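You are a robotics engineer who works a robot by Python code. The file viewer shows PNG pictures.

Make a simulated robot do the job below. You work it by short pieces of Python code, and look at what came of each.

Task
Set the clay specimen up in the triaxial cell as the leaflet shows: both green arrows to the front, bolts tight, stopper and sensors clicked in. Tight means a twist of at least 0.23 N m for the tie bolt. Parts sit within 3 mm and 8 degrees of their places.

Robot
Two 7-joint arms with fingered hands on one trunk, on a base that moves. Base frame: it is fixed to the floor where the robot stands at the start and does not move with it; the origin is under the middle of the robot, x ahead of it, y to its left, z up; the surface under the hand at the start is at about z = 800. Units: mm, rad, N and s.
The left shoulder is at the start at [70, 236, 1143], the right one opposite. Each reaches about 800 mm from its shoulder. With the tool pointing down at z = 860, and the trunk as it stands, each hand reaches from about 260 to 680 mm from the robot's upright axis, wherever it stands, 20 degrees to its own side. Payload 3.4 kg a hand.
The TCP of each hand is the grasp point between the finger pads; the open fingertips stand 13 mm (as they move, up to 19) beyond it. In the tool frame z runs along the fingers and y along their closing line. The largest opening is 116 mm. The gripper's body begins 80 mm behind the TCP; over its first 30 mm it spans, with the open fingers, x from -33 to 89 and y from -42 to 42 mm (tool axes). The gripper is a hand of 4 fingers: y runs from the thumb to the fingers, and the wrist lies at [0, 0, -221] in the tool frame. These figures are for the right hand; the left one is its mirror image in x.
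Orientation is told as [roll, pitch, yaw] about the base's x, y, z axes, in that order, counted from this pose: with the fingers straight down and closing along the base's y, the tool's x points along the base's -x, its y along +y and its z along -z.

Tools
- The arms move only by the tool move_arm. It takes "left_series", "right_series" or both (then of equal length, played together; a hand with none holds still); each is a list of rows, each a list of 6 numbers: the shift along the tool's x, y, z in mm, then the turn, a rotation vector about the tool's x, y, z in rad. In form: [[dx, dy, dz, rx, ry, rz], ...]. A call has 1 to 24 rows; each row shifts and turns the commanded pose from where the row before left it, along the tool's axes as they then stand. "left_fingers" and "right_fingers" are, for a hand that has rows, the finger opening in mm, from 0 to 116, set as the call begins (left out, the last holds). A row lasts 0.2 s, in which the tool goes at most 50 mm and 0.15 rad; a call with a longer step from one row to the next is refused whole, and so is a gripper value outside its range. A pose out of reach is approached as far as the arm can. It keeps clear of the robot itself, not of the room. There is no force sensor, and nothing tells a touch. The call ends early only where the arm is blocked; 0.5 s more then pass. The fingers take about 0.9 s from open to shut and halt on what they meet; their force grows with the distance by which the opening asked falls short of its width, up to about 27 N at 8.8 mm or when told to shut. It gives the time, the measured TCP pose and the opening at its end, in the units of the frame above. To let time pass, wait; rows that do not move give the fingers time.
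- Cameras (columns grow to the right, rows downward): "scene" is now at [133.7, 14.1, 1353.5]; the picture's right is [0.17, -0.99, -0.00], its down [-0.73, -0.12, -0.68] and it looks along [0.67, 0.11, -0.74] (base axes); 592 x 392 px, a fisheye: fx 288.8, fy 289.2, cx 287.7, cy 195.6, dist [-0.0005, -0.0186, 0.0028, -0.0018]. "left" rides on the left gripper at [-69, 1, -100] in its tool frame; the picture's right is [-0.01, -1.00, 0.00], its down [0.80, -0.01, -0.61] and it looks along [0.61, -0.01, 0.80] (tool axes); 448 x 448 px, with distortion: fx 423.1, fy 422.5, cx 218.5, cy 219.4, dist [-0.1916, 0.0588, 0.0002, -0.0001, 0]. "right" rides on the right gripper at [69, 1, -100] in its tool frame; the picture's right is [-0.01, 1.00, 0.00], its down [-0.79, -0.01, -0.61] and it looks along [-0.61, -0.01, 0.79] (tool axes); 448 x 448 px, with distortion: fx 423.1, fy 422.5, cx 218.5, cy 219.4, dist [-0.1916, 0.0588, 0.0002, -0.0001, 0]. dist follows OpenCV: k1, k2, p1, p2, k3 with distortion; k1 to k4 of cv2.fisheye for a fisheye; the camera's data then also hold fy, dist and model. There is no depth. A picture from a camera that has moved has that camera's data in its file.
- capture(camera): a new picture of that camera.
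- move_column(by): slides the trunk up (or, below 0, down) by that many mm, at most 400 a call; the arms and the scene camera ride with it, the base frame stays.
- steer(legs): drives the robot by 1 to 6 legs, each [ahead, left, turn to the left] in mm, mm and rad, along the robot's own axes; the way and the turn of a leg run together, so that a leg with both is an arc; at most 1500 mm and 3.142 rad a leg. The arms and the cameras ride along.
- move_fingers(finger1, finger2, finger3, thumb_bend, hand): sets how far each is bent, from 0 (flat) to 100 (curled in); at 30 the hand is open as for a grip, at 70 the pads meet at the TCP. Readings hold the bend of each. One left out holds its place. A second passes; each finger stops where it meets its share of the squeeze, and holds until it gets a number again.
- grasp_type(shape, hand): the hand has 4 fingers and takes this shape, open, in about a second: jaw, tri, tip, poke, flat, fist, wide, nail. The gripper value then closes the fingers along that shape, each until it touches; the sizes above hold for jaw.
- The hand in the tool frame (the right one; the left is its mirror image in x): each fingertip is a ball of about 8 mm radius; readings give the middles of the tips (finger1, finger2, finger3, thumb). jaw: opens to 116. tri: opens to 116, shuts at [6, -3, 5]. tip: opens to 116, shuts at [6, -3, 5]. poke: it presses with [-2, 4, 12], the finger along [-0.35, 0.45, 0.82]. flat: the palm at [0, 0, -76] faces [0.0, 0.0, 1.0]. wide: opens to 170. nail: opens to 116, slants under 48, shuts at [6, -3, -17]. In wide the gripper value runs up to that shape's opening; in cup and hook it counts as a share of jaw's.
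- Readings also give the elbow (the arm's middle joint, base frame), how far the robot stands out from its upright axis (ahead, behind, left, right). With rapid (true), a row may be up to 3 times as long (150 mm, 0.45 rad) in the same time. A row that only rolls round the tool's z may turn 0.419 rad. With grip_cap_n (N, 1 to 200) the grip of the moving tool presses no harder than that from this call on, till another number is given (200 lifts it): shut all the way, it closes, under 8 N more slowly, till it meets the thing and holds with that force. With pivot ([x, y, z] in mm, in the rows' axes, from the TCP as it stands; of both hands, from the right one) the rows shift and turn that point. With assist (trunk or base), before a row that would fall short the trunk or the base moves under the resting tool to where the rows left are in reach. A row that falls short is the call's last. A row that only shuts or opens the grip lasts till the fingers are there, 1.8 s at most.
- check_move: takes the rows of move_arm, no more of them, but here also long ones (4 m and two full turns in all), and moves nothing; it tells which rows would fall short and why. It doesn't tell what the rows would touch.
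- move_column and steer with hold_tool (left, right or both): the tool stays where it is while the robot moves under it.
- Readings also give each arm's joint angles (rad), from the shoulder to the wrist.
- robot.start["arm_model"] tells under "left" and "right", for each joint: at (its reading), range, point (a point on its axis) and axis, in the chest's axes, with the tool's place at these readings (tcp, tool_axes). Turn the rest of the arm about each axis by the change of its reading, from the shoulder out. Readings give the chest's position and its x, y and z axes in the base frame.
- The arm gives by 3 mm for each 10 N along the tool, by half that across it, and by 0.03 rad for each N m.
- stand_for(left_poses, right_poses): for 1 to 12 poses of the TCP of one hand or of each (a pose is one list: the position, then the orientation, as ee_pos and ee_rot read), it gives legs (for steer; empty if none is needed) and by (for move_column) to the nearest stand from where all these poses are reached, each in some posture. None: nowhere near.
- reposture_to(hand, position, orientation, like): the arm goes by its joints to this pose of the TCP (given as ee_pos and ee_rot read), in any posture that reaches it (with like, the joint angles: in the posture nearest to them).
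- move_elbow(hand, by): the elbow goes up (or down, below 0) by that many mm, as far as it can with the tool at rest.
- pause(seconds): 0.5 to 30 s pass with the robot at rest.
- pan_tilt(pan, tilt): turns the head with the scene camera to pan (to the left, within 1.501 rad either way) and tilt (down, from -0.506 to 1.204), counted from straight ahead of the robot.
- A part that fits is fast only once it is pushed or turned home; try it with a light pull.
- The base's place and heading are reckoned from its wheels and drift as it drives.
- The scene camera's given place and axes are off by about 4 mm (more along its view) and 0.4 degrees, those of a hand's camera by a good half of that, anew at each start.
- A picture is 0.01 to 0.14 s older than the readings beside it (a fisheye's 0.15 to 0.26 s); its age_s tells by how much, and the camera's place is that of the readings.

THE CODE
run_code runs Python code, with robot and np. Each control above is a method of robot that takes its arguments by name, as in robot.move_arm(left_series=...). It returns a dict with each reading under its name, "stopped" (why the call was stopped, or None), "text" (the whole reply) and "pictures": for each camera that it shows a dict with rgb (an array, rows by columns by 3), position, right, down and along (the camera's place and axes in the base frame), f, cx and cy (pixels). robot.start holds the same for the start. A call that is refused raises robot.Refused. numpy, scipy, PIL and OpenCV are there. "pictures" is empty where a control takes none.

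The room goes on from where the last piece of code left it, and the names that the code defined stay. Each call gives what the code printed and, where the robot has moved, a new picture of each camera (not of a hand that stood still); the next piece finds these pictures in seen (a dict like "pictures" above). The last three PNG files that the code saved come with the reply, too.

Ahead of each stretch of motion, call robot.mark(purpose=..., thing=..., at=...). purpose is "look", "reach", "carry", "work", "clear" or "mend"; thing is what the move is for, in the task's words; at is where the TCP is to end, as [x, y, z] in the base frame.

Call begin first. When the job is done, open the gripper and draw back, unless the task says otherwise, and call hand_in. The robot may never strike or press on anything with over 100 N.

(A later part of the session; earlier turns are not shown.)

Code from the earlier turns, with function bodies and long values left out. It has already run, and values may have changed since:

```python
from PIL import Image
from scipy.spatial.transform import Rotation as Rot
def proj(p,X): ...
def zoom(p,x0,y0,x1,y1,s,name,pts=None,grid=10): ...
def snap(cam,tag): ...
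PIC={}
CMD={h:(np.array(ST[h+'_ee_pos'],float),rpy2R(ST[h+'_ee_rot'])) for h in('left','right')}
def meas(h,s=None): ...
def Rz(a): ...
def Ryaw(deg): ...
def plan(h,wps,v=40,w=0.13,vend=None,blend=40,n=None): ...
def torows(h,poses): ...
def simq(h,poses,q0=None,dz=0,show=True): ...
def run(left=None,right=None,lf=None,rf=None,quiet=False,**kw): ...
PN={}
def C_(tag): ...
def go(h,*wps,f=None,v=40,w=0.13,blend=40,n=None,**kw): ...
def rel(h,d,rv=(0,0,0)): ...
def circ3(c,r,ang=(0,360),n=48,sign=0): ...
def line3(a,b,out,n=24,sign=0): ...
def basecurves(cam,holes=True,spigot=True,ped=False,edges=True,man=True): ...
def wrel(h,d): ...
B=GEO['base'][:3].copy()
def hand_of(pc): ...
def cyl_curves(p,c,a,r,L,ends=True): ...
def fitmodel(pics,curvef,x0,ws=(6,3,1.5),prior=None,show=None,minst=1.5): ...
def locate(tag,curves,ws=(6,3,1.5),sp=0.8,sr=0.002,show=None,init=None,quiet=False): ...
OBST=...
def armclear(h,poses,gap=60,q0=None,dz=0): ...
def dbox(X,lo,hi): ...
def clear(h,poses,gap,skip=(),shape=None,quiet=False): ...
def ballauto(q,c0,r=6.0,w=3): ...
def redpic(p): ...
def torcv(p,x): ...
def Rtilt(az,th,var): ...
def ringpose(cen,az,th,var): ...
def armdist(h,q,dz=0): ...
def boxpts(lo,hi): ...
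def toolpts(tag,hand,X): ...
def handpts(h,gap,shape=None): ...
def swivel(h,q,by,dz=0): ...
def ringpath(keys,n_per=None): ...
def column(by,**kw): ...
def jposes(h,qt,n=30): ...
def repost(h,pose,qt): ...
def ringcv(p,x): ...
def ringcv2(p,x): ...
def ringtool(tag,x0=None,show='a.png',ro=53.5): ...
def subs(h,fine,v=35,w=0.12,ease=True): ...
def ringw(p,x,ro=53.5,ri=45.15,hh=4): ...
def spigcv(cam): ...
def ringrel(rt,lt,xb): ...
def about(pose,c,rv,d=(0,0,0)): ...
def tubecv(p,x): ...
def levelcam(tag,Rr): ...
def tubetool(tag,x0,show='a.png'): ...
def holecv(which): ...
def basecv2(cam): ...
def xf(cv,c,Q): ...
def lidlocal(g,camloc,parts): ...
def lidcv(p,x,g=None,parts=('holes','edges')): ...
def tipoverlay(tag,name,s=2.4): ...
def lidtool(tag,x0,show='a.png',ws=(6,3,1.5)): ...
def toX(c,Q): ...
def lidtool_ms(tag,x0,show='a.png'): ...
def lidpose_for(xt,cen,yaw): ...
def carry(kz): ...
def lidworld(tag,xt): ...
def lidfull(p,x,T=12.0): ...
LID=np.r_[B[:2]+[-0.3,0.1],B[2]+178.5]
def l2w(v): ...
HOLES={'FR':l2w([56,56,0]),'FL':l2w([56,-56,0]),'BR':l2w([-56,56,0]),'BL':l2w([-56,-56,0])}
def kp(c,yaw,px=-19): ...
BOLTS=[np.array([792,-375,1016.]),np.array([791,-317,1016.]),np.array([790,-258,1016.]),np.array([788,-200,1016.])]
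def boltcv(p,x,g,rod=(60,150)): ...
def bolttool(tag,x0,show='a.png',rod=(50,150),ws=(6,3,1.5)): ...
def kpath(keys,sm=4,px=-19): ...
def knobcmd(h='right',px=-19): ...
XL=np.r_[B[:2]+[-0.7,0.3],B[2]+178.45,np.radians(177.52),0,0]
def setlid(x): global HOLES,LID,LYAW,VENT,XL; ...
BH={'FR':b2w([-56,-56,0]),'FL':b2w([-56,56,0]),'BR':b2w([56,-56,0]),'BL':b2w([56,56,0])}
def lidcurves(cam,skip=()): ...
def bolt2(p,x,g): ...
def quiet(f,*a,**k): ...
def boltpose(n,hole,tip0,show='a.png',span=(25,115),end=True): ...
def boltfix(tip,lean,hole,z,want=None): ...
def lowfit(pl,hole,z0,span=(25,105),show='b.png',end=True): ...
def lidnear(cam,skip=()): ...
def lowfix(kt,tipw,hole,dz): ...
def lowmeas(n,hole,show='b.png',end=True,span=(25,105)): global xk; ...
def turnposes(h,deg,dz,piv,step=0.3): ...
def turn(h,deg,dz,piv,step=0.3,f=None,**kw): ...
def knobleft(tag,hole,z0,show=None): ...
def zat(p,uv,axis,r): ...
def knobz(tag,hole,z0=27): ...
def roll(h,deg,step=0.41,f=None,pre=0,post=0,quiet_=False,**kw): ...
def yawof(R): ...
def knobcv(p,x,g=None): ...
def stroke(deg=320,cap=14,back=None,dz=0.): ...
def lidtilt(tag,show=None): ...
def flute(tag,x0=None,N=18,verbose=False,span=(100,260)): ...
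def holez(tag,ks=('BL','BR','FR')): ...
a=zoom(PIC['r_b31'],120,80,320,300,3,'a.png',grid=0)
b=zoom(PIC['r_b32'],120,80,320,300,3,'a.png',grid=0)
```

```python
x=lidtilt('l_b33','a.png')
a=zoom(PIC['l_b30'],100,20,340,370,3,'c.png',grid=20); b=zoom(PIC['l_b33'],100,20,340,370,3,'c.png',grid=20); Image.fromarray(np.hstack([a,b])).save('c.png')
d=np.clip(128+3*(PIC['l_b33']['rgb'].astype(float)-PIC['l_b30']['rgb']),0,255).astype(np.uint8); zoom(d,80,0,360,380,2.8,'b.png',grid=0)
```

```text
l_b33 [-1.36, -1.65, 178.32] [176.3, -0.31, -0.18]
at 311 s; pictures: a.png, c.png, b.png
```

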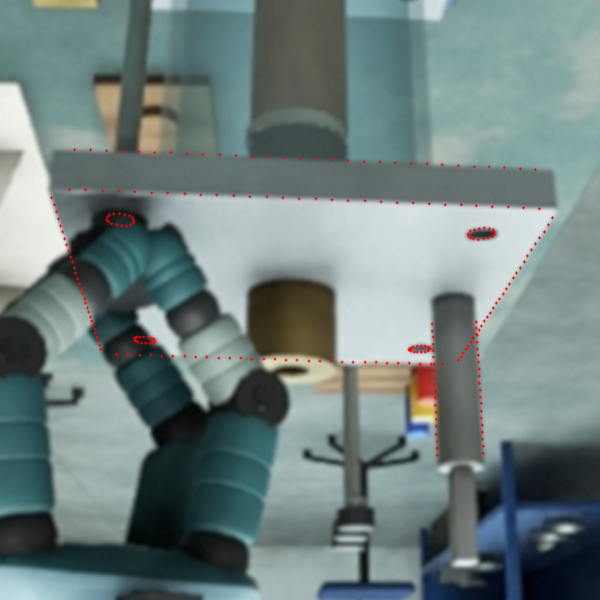

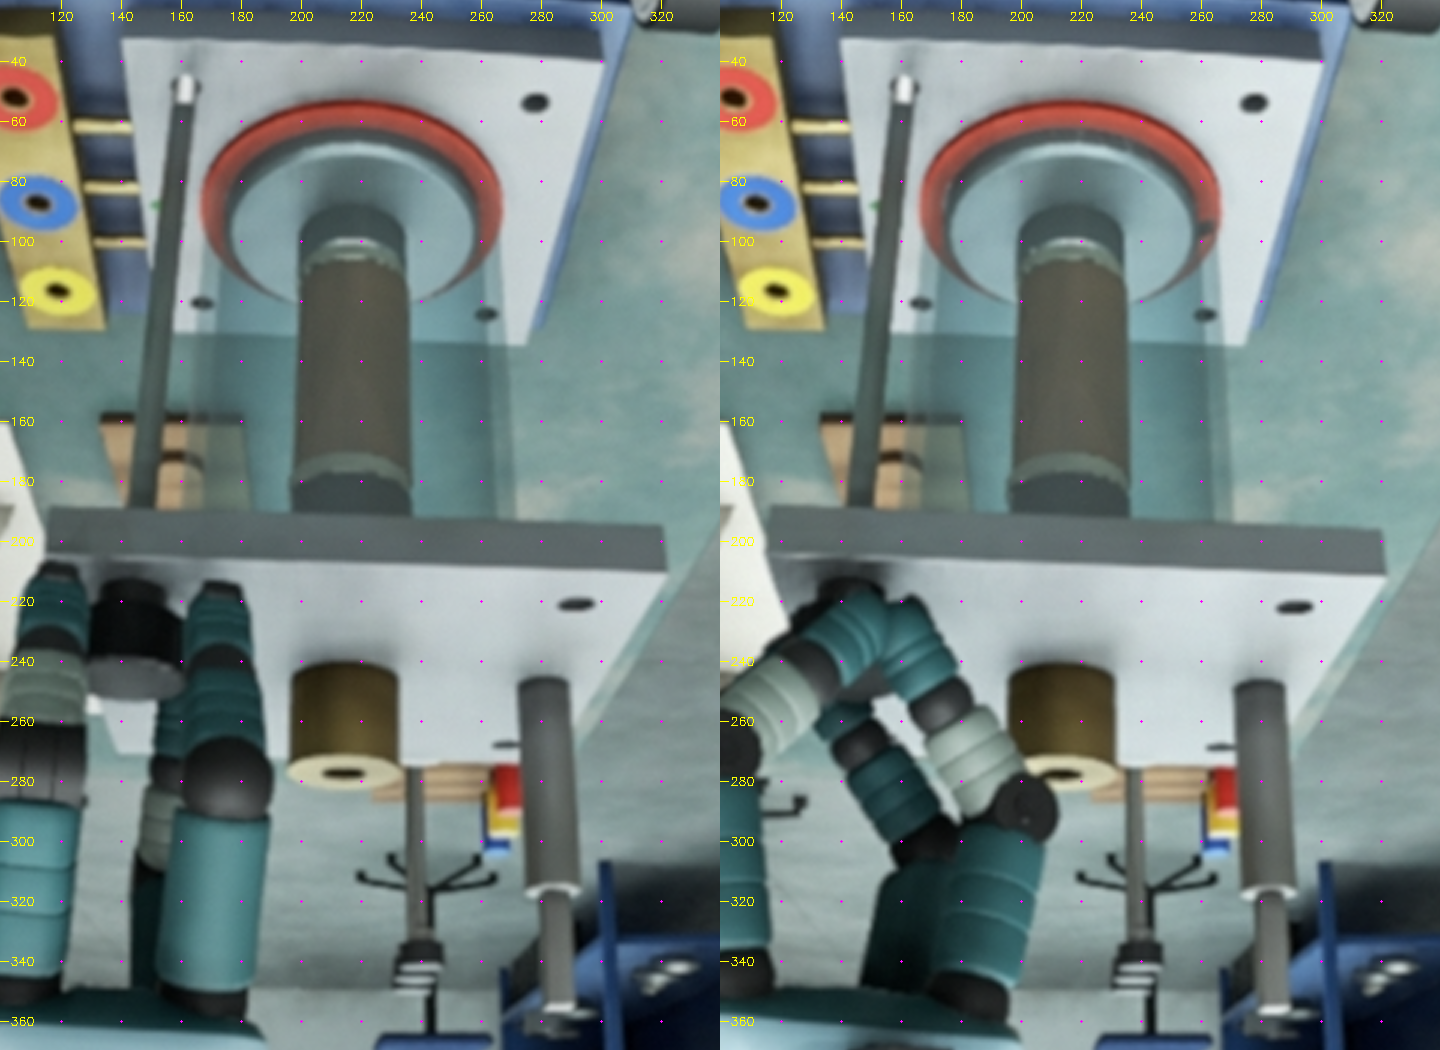

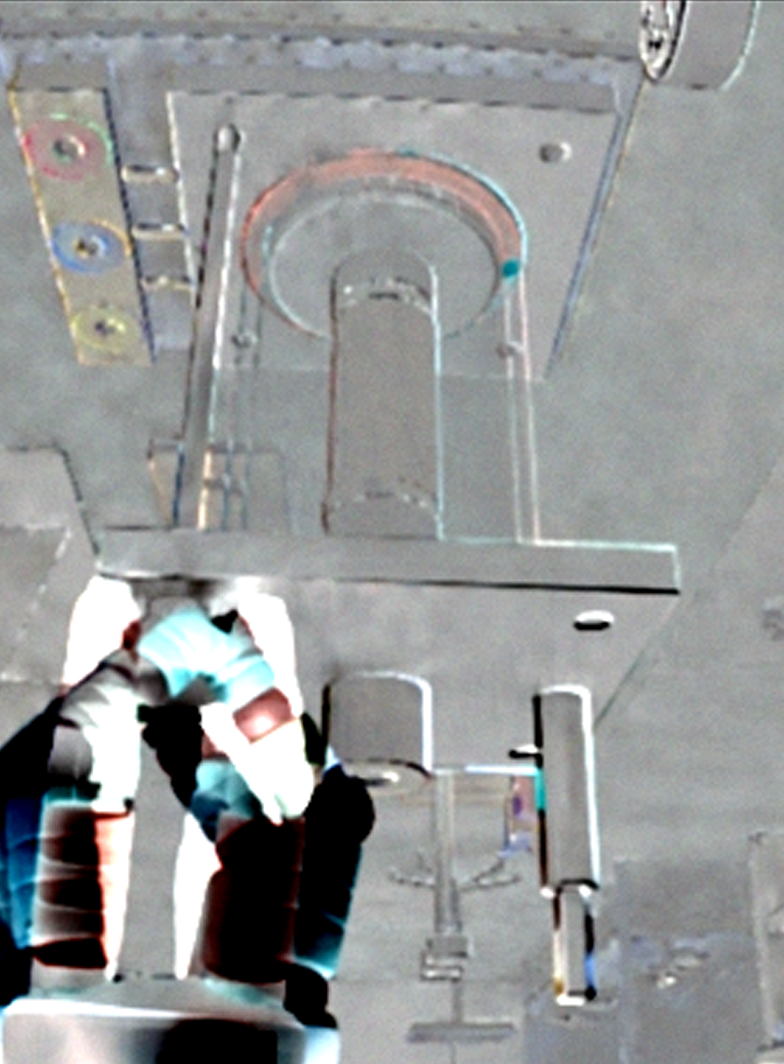

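```python
r=roll('right',-40,step=0.25)
robot.mark(purpose='clear',thing='tie bolt',at=[float(a) for a in CMD['right'][0]+[0,0,45]])
r=run(right=[CMD['right'],wrel('right',[0,0,6]),wrel('right',[0,0,25]),wrel('right',[0,0,50])],rf=52)
snap('left','l_b34'); snap('right','r_b34'); snap('scene','s_b34'); knobleft('l_b34','FL',-9.3); holez('l_b34'); x=lidtilt('l_b34','a.png')
zoom(PIC['l_b34'],110,190,180,260,12,'c.png',grid=0)
```

```text
right t 313.1 pos [ 689.3  332.9 1026.1] rpy [0.003, 0.006, 1.698] off [-1.9 -0.2 -0.8] [-0.006, 0.002, 0.005] gap 0.0 
   q [1.45, -0.26, -1.936, 1.365, 1.522, -1.227, -1.62] elbow [681.5, 45.4, 1356.2] chest [360.7, 190.4, 1394.3] 
   tips [[19.2, 7.3, 3.2], [-19.0, 5.3, 2.1], [-19.4, -6.4, 2.6], [20.2, -2.4, 3.2]] [70.0, 72.0, 71.0, 70.0] 
right t 315.8 pos [ 690.6  332.5 1078.8] rpy [0.003, 0.006, 1.7] off [-0.6 -0.6  1.9] [-0.006, 0.002, 0.007] gap 52.5 
   q [1.559, -0.225, -1.848, 1.449, 1.595, -1.302, -1.604] elbow [688.8, 38.9, 1383.6] chest [361.2, 191.0, 1392.5] 
   tips [[19.0, 34.3, 3.5], [-19.0, 33.7, 3.9], [-18.4, -34.3, 4.7], [18.4, -33.7, 4.9]] [52.0, 52.0, 52.0, 52.0] 
l_b34 tip depth 9.44 dx -0.04 | lid [-1.12, -0.88] [176.33, -0.4, -0.28]
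l_b34 {'BL': [0.24, 0.99], 'BR': [-1.73, 1.13], 'FR': [-1.3, 0.05]}
l_b34 [-0.99, -2.35, 177.88] [176.15, -0.5, -0.25]
at 316 s; pictures: scene, right, a.png, c.png
```

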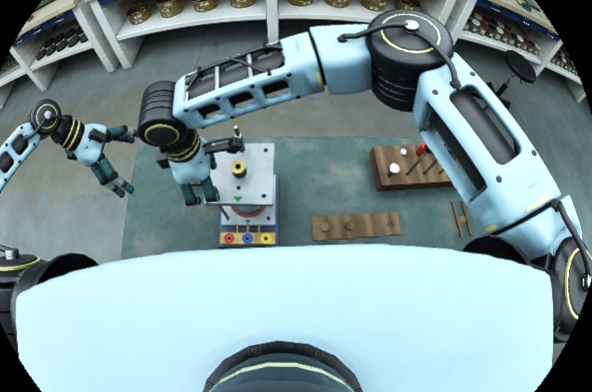

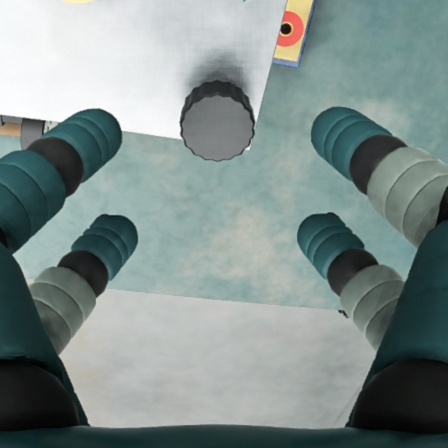

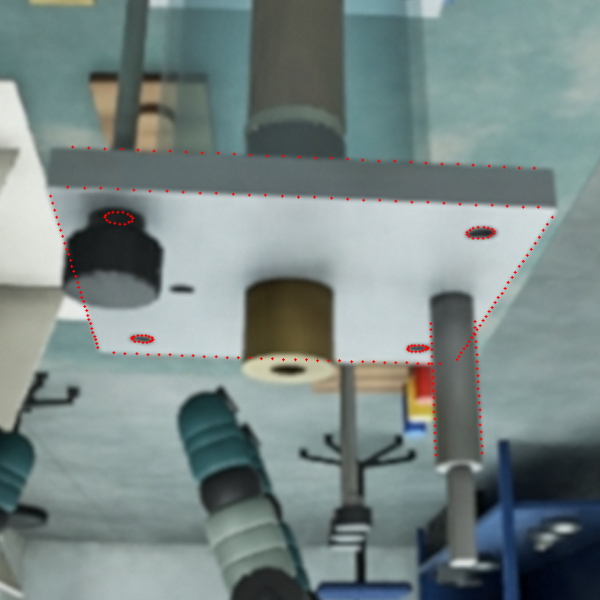

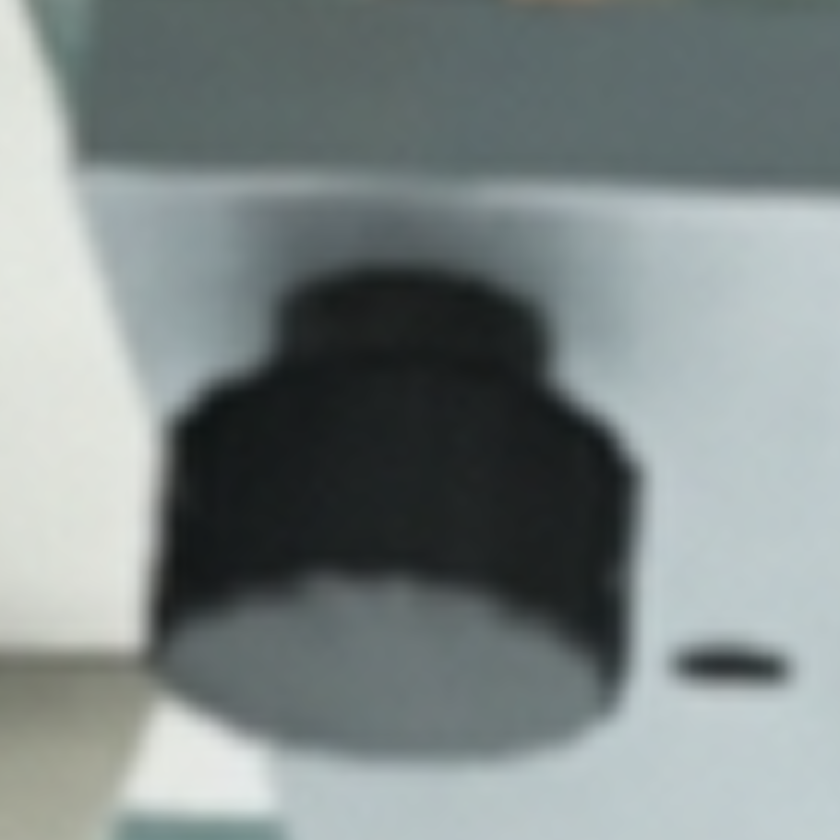

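```python
OBST.pop('bolts4',None); OBST['kFL']=(HOLES['FL'][:2],15,LID[2],LID[2]+24)
def tobolt(i,yaw=50):
    b=BOLTS[i]+[0.5,-0.5,0.5]; c0=knobcmd(); y0=yawof(CMD['right'][1])
    fine=kpath([(c0,y0),(np.array([700,100,1090.]),(y0*2+yaw)/3),(b+[-15,50,62],yaw+4),(b+[0,0,42],yaw),(b+[0,0,18],yaw)])
    return subs('right',fine,v=48,w=0.145)
ps=tobolt(1); print(len(ps)); c_=clear('right',ps,52); armclear('right',ps,52); t=robot.check_move(right_series=torows('right',ps))['text']; print(t[:100])
if 'every row' in t and min(v[0] for v in c_.values())>8:
    robot.mark(purpose='reach',thing='tie bolt',at=[float(a) for a in kp(BOLTS[1]+[0,0,-6],50)[0]])
    r=run(right=ps)
    snap('right','r_c0')
    def knobtool(tag,x0,show='a.png',zp=0.7):
        w=levelcam(tag,Ryaw(0)); x=fitmodel([w],lambda p,y:knobcv(p,y),x0,ws=(10,6,4,2.5),prior=[5,5,zp],show=show); kt=Ryaw(0).T@x; print('knob top in tool',kt.round(2).tolist()); return kt
    kt=knobtool('r_c0',np.r_[19,0,1016.5-meas('right')[0][2]],zp=3)
```

```text
16
clearance {'post': (36, 1), 'bush': (32, 0), 'bolts2': (24, 15), 'bolts3': (15, 15), 'kFL': (40, 0)}
right leaflet clearance (103, 'hand', 4) max ik err 0.0 end q [1.76, 1.36, -2.22, 1.43, 1.69, -1.12, -2.42] elbow [ 505. -309. 1391.]
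every row is in reach
right fingertips at the last pose, as now bent (base frame): [[742.0, -325.0, 
right t 320.1 pos [ 780.  -332.6 1041.3] rpy [0.002, 0.001, 0.873] off [ 0.7 -0.5  1.8] [0.001, 0.002, 0.0] gap 52.5 
   q [1.674, 1.393, -2.094, 1.454, 1.644, -1.154, -2.412] elbow [498.2, -311.3, 1386.5] chest [360.9, 188.0, 1391.4] 
   tips [[19.0, 34.3, 3.5], [-19.0, 33.7, 3.9], [-18.4, -34.3, 4.7], [18.4, -33.7, 4.9]] [52.0, 52.0, 52.0, 52.0] 
fit [21.197, 2.391, -23.943] med 0.44 [96]
knob top in tool [-21.2, 2.39, 23.94]
at 320 s; pictures: scene, right, a.png
```

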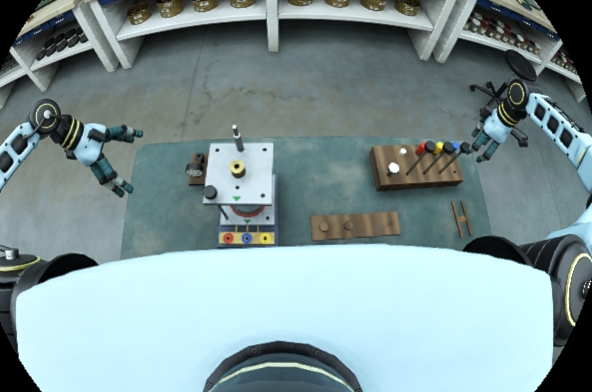

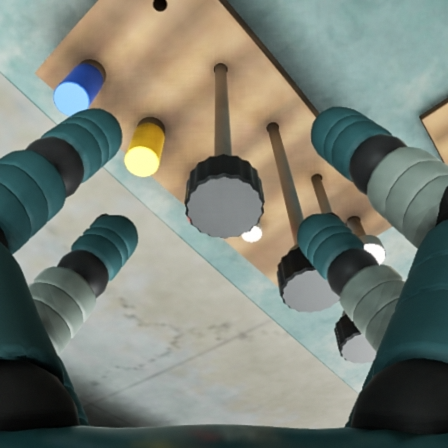

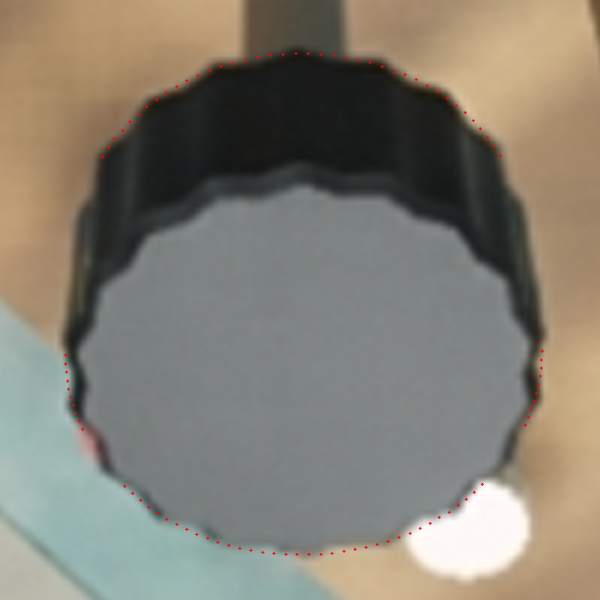

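```python
def pickbolt(n,kt):
    d=kt-np.array([-19.5,-0.3,-2.0]); t=rel('right',d)
    run(right=[rel('right',[d[0],d[1],d[2]*0.4]),rel('right',[d[0],d[1],d[2]*0.8]),t],quiet=True)
    snap('right','r_'+n+'1'); kt=knobtool('r_'+n+'1',np.r_[19.5,-0.3,2],show=None,zp=1.5)
    d=kt-np.array([-19.5,-0.3,-2.0]); d=np.where(abs(d)>0.4,d,0)
    run(right=[rel('right',d)]*4,rf=17,grip_cap_n=12); snap('right','r_'+n+'2'); return knobtool('r_'+n+'2',np.r_[19.5,-0.3,2],zp=1.5)
kt=pickbolt('c',kt)
```

```text
fit [18.499, -0.102, 1.877] med 0.47 [96]
knob top in tool [-18.5, -0.1, -1.88]
right t 323.9 pos [ 778.1 -328.8 1013.9] rpy [0.002, 0.003, 0.873] off [0.4 1.  0.3] [-0.001, 0.003, 0.0] gap 20.5 
   q [1.604, 1.354, -2.108, 1.424, 1.66, -1.073, -2.409] elbow [506.0, -310.6, 1378.9] chest [361.0, 187.9, 1391.4] 
   tips [[19.2, 5.7, -0.9], [-18.8, 20.4, 3.7], [-19.0, -20.7, 3.5], [19.1, -9.9, 1.3]] [72.0, 62.0, 62.0, 65.0] 
fit [18.753, -0.195, 3.04] med 0.44 [87]
knob top in tool [-18.75, -0.19, -3.04]
at 324 s; pictures: scene, right, a.png
```

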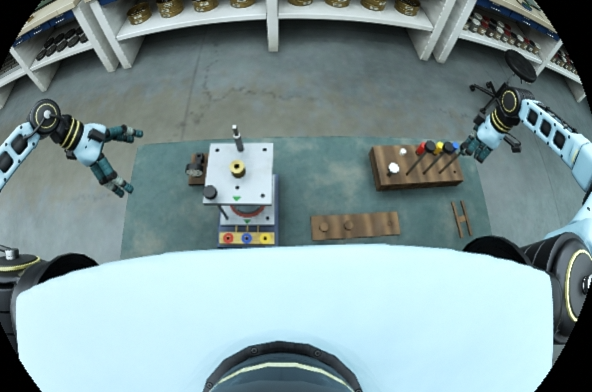

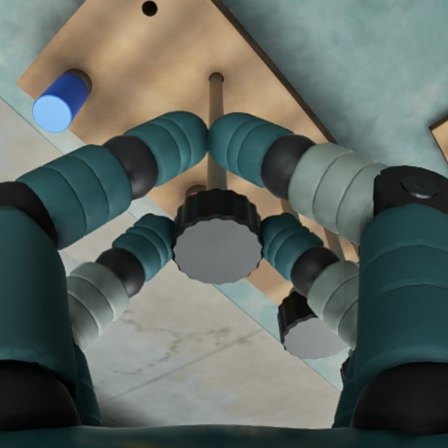

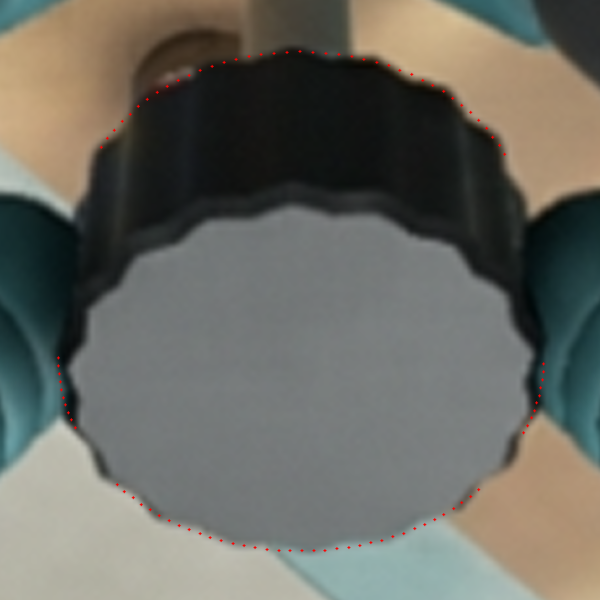

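```python
OBST.pop('bolts3',None)
setlid(np.r_[B[:2]+[-1.2,-1.0],XL[2],np.radians(176.4),0,0]); print({k:(HOLES[k]-BH[k])[:2].round(2).tolist() for k in BH})
def carrybolt(hole,yaw,via,zend=1227.):
    c0=knobcmd(); hh=HOLES[hole]; y0=yawof(CMD['right'][1])
    lift=[wrel('right',[0,0,z]) for z in (5,18,42,72)]
    keep=CMD['right']; CMD['right']=lift[-1]
    keys=[(c0+[0,0,72],y0),(c0+[-40,12,125],y0+(yaw-y0)*0.03)]+[(np.array(v[:3],float),y0+(yaw-y0)*v[3]) for v in via]+[(np.r_[hh[:2],zend],yaw)]
    ps=subs('right',kpath(keys),v=46,w=0.14); CMD['right']=keep
    tipp=np.array([a[0]+a[1]@[-19,0,210] for a in ps]); print(tipp.round().astype(int).tolist())
    return lift+ps
ps=carrybolt('BR',140,[(730,-170,1215,0.25),(775,100,1240,0.8),(HOLES['BR'][0]-3,HOLES['BR'][1]-35,1236,0.97)])
print(len(ps)); S=simq('right',ps); t=robot.check_move(right_series=torows('right',ps)[:24])['text']; print(t[:300])
```

```text
{'FR': [-1.96, -0.15], 'FL': [-0.35, -0.24], 'BR': [-2.05, -1.76], 'BL': [-0.44, -1.85]}
[[775, -311, 895], [752, -294, 930], [743, -257, 957], [737, -218, 981], [733, -178, 1003], [736, -134, 1013], [743, -91, 1017], [750, -48, 1021], [758, -5, 1025], [765, 38, 1029], [772, 81, 1033], [780, 123, 1034], [788, 164, 1031], [793, 199, 1026], [795, 214, 1022]]
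19
   0 [ 777.7 -329.8 1018.6] [1.61, 1.35, -2.11, 1.42, 1.66, -1.08, -2.41] err 0.0 elbow [ 508. -311. 1380.]
   4 [ 763.  -325.5 1105.3] [1.8, 1.52, -2.01, 1.61, 1.57, -1.37, -2.38] err 0.0 elbow [ 465. -321. 1389.]
   8 [ 726.5 -196.  1212.8] [1.98, 1.57, -1.84, 2.1, 1.64, -1.69, -2.29] err 0.0 elbow [ 452. -323. 1395.]
   12 [ 761.7  -23.3 1235.3] [1.96, 1.02, -1.79, 2.08, 1.8, -1.57, -2.34] err 0.0 elbow [ 581. -269. 1449.]
   16 [ 801.7  150.7 1241.2] [1.87, 0.39, -1.7, 1.66, 1.85, -1.53, -2.67] err 0.0 elbow [ 678. -128. 1467.]
   18 [ 809.3  201.4 1232. ] [1.84, 0.21, -1.7, 1.5, 1.84, -1.52, -2.75] err 0.0 elbow [ 690.  -79. 1461.]
every row is in reach
right fingertips at the last pose, as now bent (base frame): [[820.0, 186.0, 1232.0], [781.0, 199.0, 1228.0], [807.0, 229.0, 1228.0], [830.0, 197.0, 1231.0]]
at 324 s; pictures: scene
```

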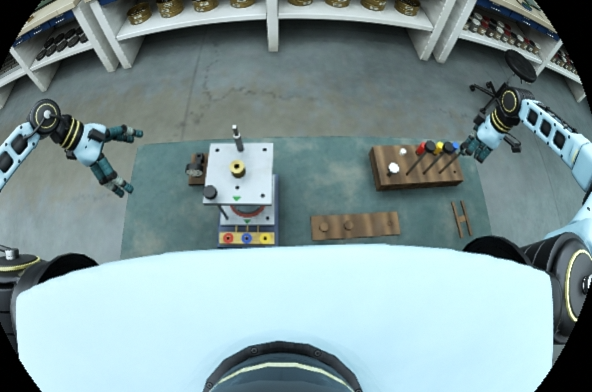

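```python
robot.mark(purpose='carry',thing='tie bolt',at=[float(a) for a in kp(np.r_[HOLES['BR'][:2],1027],140)[0]])
r=run(right=ps)
snap('left','l_c3'); snap('right','r_c3')
zoom(PIC['r_c3'],0,0,448,224,2.4,'a.png',grid=0); zoom(PIC['l_c3'],230,240,320,400,7,'b.png',grid=10)
```

```text
right t 328.4 pos [ 810.1  204.3 1232.5] rpy [-0.001, 0.002, 2.449] off [0.8 2.9 0.5] [-0.001, -0.002, 0.006] gap 21.8 
   q [1.824, 0.215, -1.676, 1.518, 1.817, -1.534, -2.738] elbow [690.1, -79.9, 1459.5] chest [361.0, 189.3, 1392.5] 
   tips [[19.4, 5.2, -1.2], [-18.8, 20.4, 3.7], [-19.0, -20.7, 3.5], [19.6, -9.1, 1.1]] [73.0, 62.0, 62.0, 65.0]
at 328 s; pictures: scene, right, a.png, b.png
```

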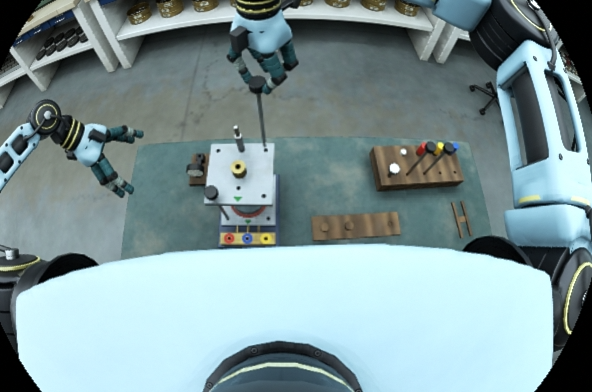

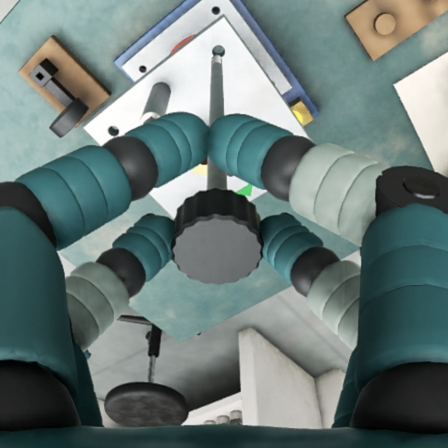

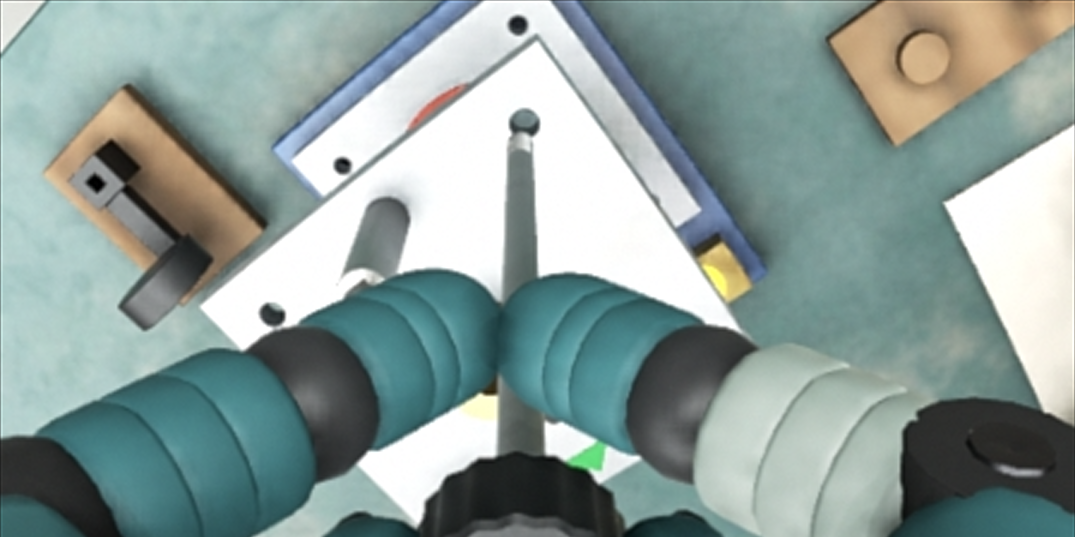

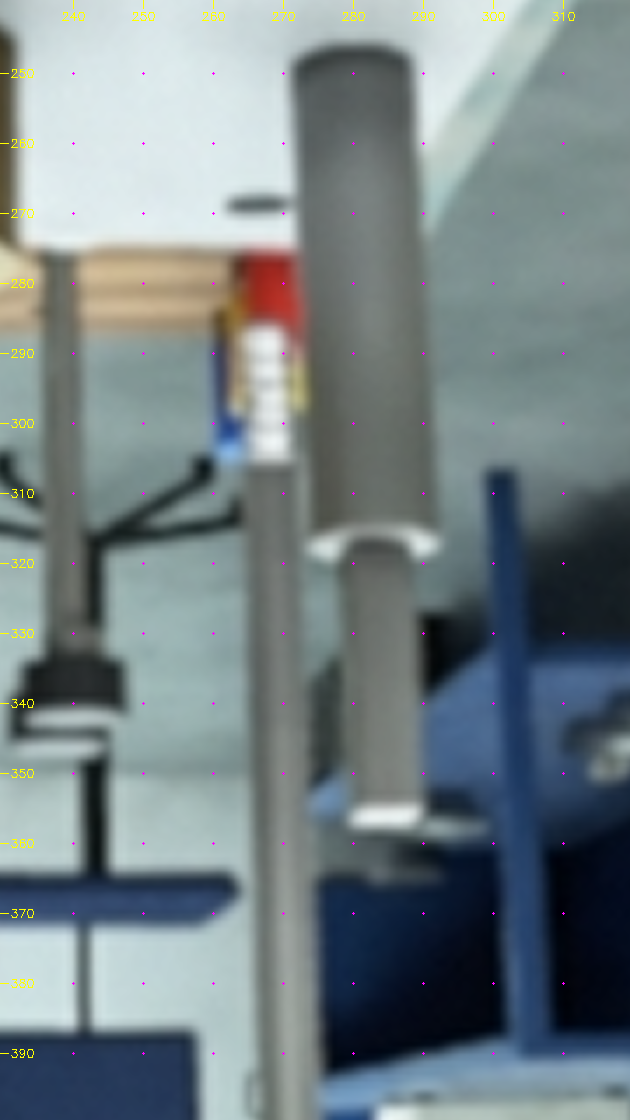

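```python
def joint_lid(lt,rt,skip=(),show=None):
    """camera corrections and lid pose from base and lid edges in both pictures"""
    pl=quiet(locate,lt,basecurves(C_(lt)['position'],spigot=False))
    pr=quiet(locate,rt,basecurves(C_(rt)['position'],spigot=False,man=False),ws=(3,2,1.5))
    x=fitmodel([pl,pr],lambda p,x:lidcv(p,np.r_[x[:2],XL[2],x[2],0,0]),np.r_[XL[:2],XL[3]],ws=(3,2,1.5),prior=[3,3,.05],show=show)
    print('lid',(x[:2]-B[:2]).round(2).tolist(),round(np.degrees(x[2]),2)); return np.r_[x[:2],XL[2],x[2],0,0]
x=joint_lid('l_c3','r_c3',show='c.png'); print(PN['r_c3']); setlid(x); print({k:(HOLES[k]-BH[k])[:2].round(2).tolist() for k in BH})
tip,lean=boltpose('c3','BR',HOLES['BR']+[0.5,1.5,17],span=(60,125))
```

```text
fit [742.384, 273.265, 3.075] med 0.25 [125, 102]
lid [-1.17, -0.74] 176.17
[ 0.3  0.4  0.3  0.  -0.  -0. ]
{'FR': [-2.13, 0.34], 'FL': [-0.08, 0.22], 'BR': [-2.25, -1.71], 'BL': [-0.2, -1.83]}
fit [795.252, 214.626, 1023.809, -0.0, -0.004] med 0.28 [46]
fit [795.28, 214.65, 1023.809, -0.007, -0.01, 209.734] med 0.12 [88]
tip-hole: left [ 0.7  1.  18.6] right [ 0.8  1.  18.6] => [0.74, 1.01, 18.62] lean [-0.0052, 0.0035]
at 328 s; pictures: c.png, a.png, b.png
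```

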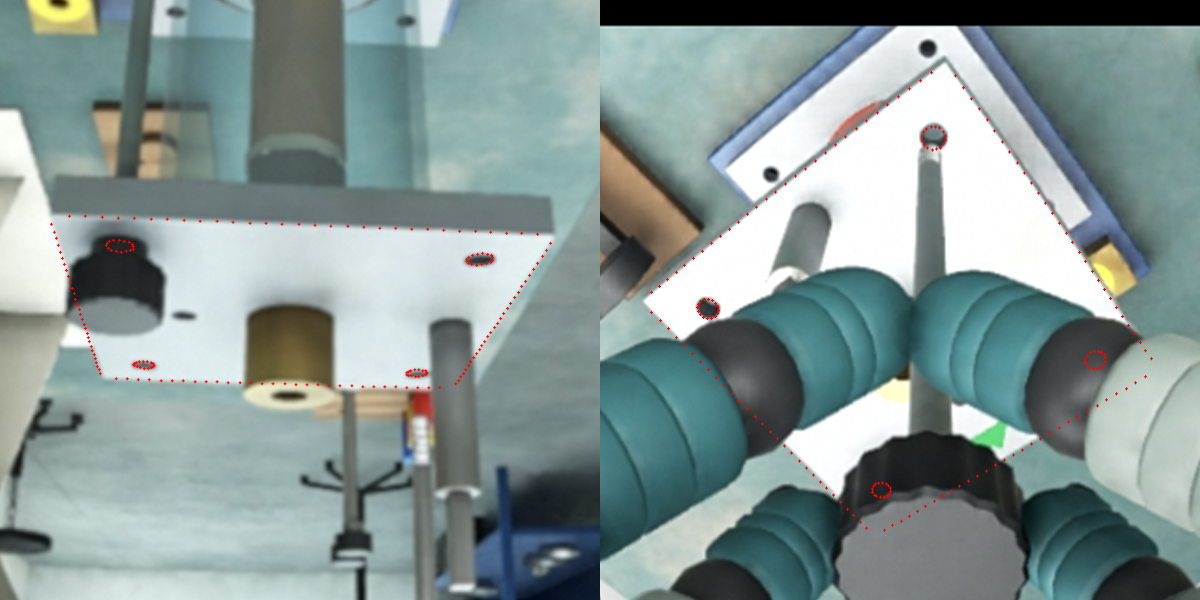

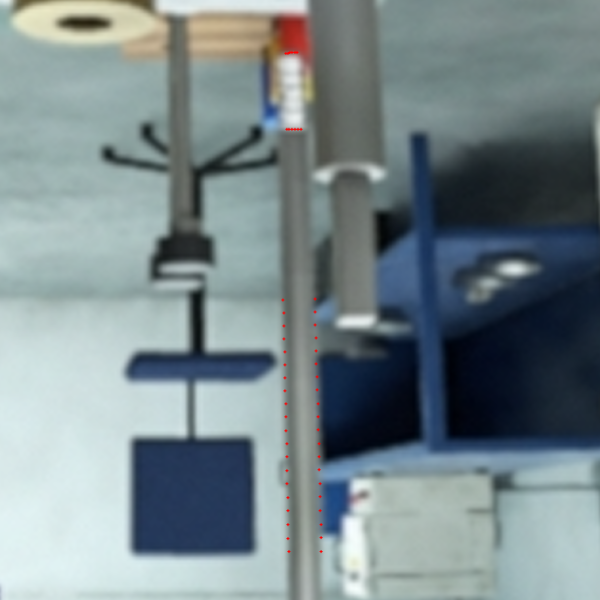

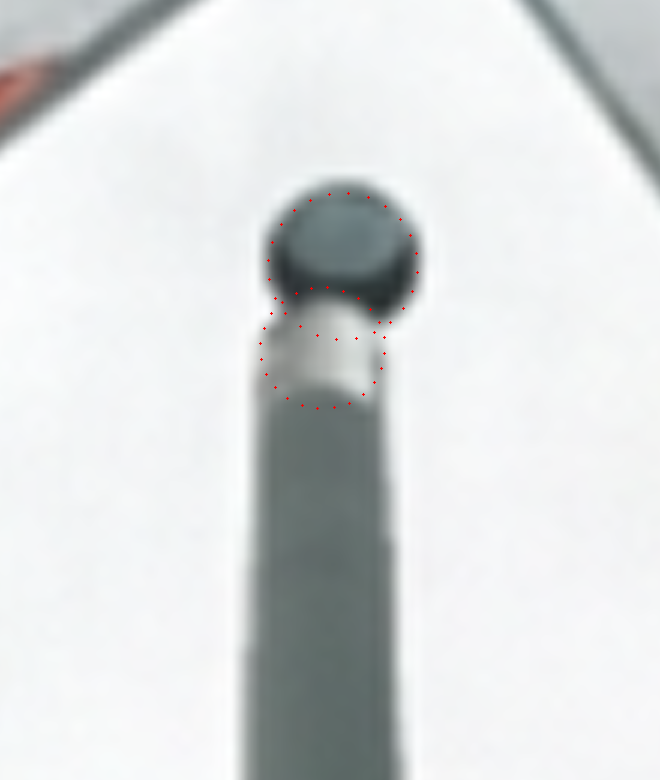

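```python
def boltfix(tip,lean,hole,z,k=0.9):
    want=(HOLES[hole]-BH[hole])[:2]/178.5*k; dl=want-lean
    c=CMD['right'][0]+(tip-meas('right')[0]); aim=HOLES[hole]+np.r_[want*z,z]
    return about(CMD['right'],c,[-dl[1],dl[0],0],aim-tip)
t=boltfix(tip+[-0.42,0.35,0],lean,'BR',3.5); go('right',t,n=3)
tip,lean=boltpose('c4','BR',HOLES['BR']+[0.4,-0.3,3.5],span=(75,140),end=False)
```

```text
right t 329.9 pos [ 806.9  200.6 1218.4] rpy [-0.014, 0.0, 2.45] off [-0.7  3.1  1.6] [-0.001, -0.003, 0.007] gap 21.8 
   q [1.799, 0.243, -1.689, 1.564, 1.787, -1.499, -2.723] elbow [695.1, -86.3, 1450.1] chest [361.1, 189.6, 1392.5] 
   tips [[19.4, 5.2, -1.2], [-18.8, 20.4, 3.7], [-19.0, -20.7, 3.5], [19.6, -9.1, 1.1]] [73.0, 62.0, 62.0, 65.0] 
fit [794.597, 213.193, 1008.305, -0.0, -0.015] med 0.18 [42]
fit [794.255, 213.202, 1008.305, 0.0, -0.017, 209.745] med 0.13 [90]
tip-hole: left [ 0.1 -0.5  3.1] right [-0.3 -0.4  3.1] => [-0.01, -0.57, 3.11] lean [-0.0146, -0.002]
at 330 s; pictures: scene, right, a.png, b.png
```

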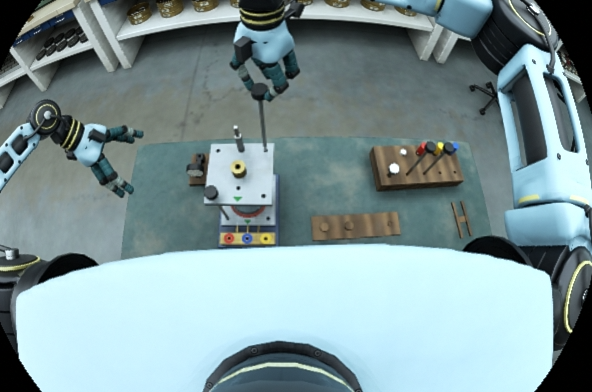

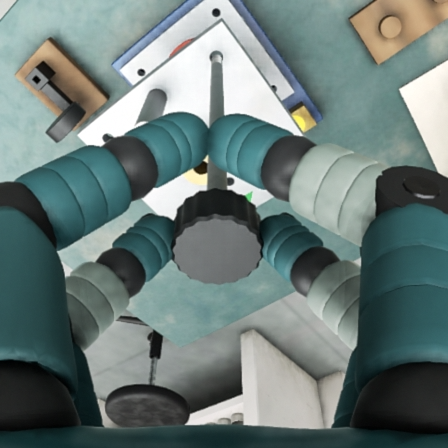

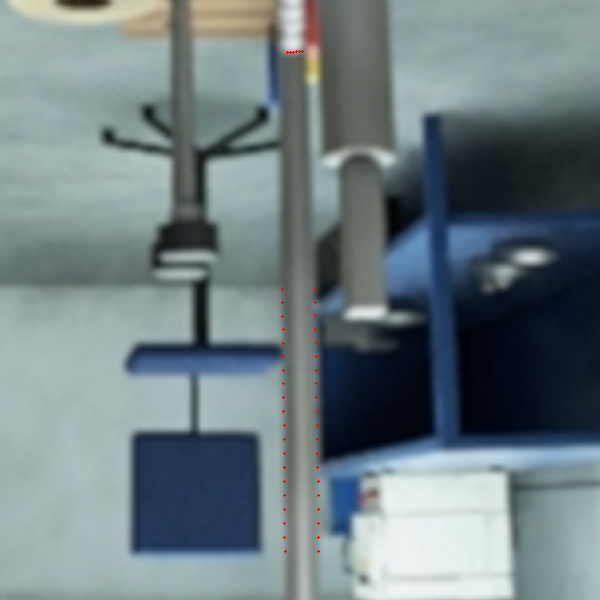

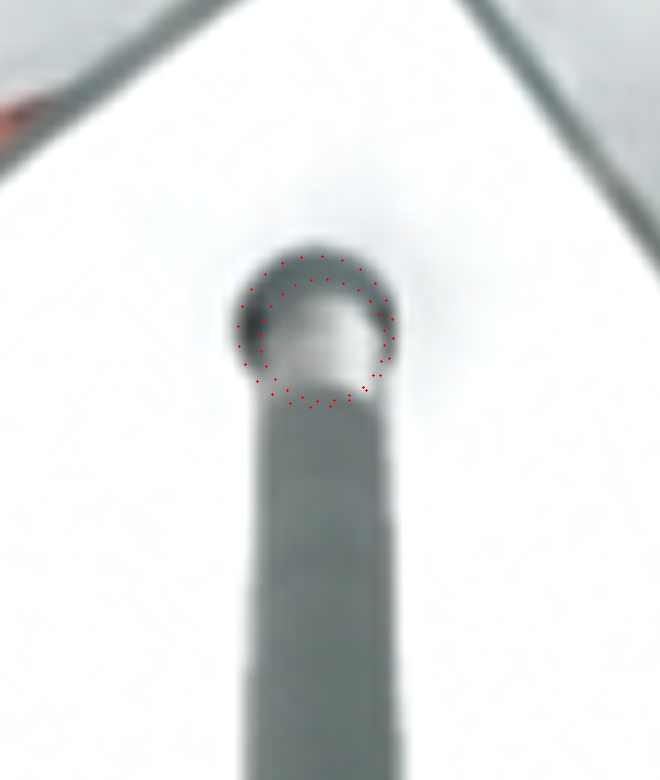

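```python
def feed(tip,lean,hole,zt=25.,comp=(0.8,0.8)):
    want=(HOLES[hole]-BH[hole])[:2]/178.5*0.9; dl=want-lean; c=CMD['right'][0]+(tip-meas('right')[0])
    d0=np.r_[0.6*(HOLES[hole]-tip)[:2],0]; t0=(CMD['right'][0]+d0,CMD['right'][1]); h0=tip[2]-HOLES[hole][2]
    rows=[(t0[0]+[0,0,-z],t0[1]) for z in (h0-1,h0+3,h0+9)]
    D=tip[2]-B[2]-zt; end=about(t0,c+d0,[-dl[1],dl[0],0],np.r_[-want*D+comp,-D])
    keep=CMD['right']; CMD['right']=rows[-1]; rows+=plan('right',[end],v=22); CMD['right']=keep
    return rows
rows=feed(tip,lean,'BR'); clear('right',rows,20)
r=run(right=rows)
snap('left','l_c5'); snap('right','r_c5')
zoom(PIC['r_c5'],150,0,290,130,7,'a.png',grid=0); zoom(PIC['l_c5'],230,100,310,200,9,'b.png',grid=10)
```

```text
clearance {'post': (18, 10), 'lid': (41, 10)}
right t 332.6 pos [ 810.5  199.4 1060.4] rpy [-0.014, -0.008, 2.448] off [-0.4  0.8  0.3] [-0.003, -0.0, 0.005] gap 21.8 
   q [1.538, 0.194, -1.878, 1.491, 1.562, -1.237, -2.723] elbow [700.9, -75.9, 1376.5] chest [362.5, 189.0, 1394.2] 
   tips [[19.4, 5.2, -1.2], [-18.8, 20.4, 3.7], [-19.0, -20.7, 3.5], [19.6, -9.1, 1.1]] [73.0, 62.0, 62.0, 65.0]
at 333 s; pictures: scene, right, a.png, b.png
```

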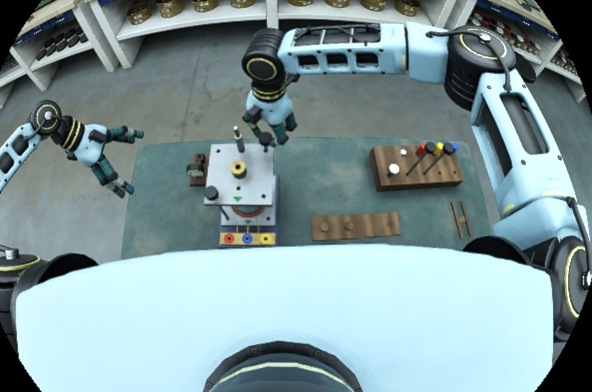

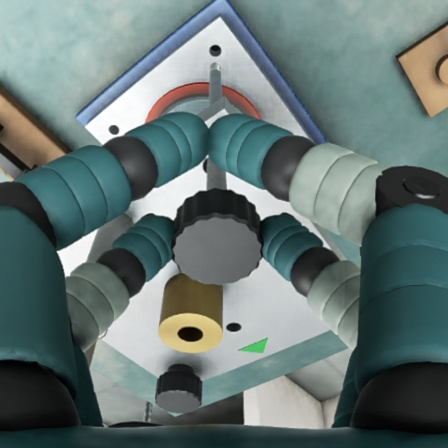

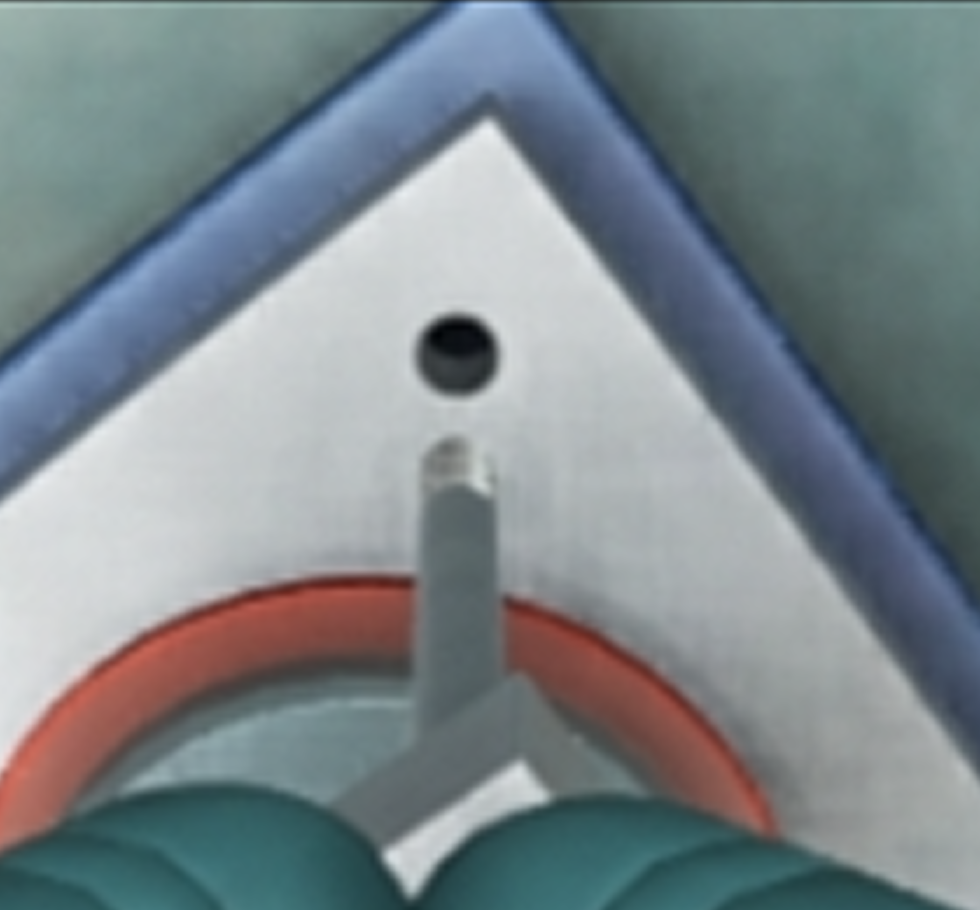

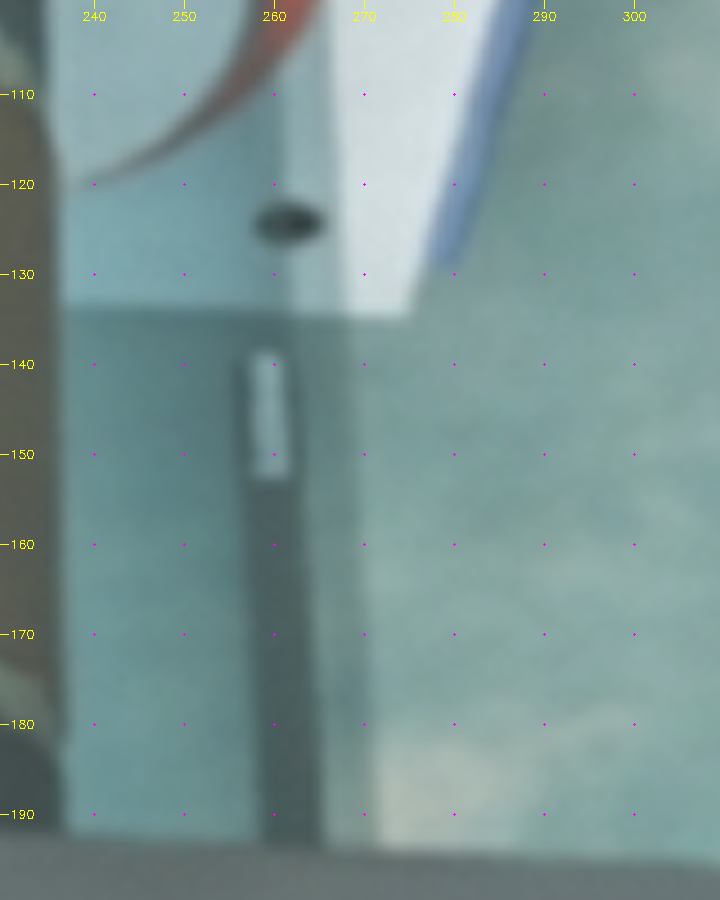

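```python
def lowmeas2(n,hole,z0,show='a.png'):
    lt,rt='l_'+n,'r_'+n
    if lt not in PIC: snap('left',lt); snap('right',rt)
    pl=quiet(locate,lt,basecurves(C_(lt)['position'],spigot=False)); cam=C_(rt)['position']
    bc=basecurves(cam,spigot=False,man=False)
    pr=quiet(locate,rt,bc+[circ3(BH[hole],4.3,n=40,sign=1)]*2+lidcv({'position':cam},XL,None,('bush',)),ws=(4,2,1.5),sp=1.2)
    kt=quiet(knobtool,rt,np.r_[19,-0.3,2.5],show=None,zp=1.5); hp,hR=hand_of(pr); kw=hp+hR@kt
    def cv(p,y):
        a=(kw-y)/(kw-y)[2]; Q=Rot.from_rotvec([-a[1],a[0],0]).as_matrix(); cl=Q.T@(p['position']-y); az=np.degrees(np.arctan2(cl[1],cl[0])); Z=lambda z:np.array([0,0,z]); pp={'position':cl}
        if p['cam']=='right': c=cyl_curves(pp,Z(36),[0,0,1],3.8,28,ends=False)+[circ3(Z(20.4),3.8,(az-60,az+60),n=30,sign=1)]
        else: c=cyl_curves(pp,Z(45),[0,0,1],3.8,44,ends=False)+[line3(Z(20.4)+Rz(np.radians(az))@[3.4,-1.5,0],Z(20.4)+Rz(np.radians(az))@[3.4,1.5,0],Z(1),n=20,sign=-1)]
        return xf(c,y,Q)
    best=None
    y=np.r_[BH[hole][:2],kw[2]-211.3]
    y=quiet(fitmodel,[pr],cv,y,ws=(8,4,2),prior=[5,5,.01],minst=1.0)
    y=fitmodel([pl,pr],cv,y,ws=(2.5,1.5),prior=[5,5,1],show=show,minst=1.0)
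    a=(kw-y)/(kw-y)[2]; at=y+a*(LID[2]-6-y[2])
    print('knob in tool',kt.round(1).tolist(),'| knob - lid hole',(kw-HOLES[hole]).round(2).tolist(),'| rod in lid hole',(at-HOLES[hole])[:2].round(2).tolist(),'| tip - base hole',(y-BH[hole]).round(2).tolist(),'L %.1f'%(kw[2]-y[2]))
    u=proj(pr,BH[hole]); zoom(PIC[rt],u[0]-20,u[1]-12,u[0]+20,u[1]+38,14,'b.png',grid=0,pts=np.vstack([proj(pr,circ3(BH[hole],4.3,n=24)[0]),proj(pr,circ3(y,3.8,n=24)[0])]))
    return kw,y
kw,tw=lowmeas2('c5','BR',25)
```

```text
fit [791.893, 219.48, 830.967] med 0.12 [32, 64]
knob in tool [-18.9, -0.3, -3.0] | knob - lid hole [0.98, -3.58, 58.46] | rod in lid hole [-0.02, -0.98] | tip - base hole [-4.88, 4.12, 4.23] L 232.7
at 333 s; pictures: a.png, b.png
```

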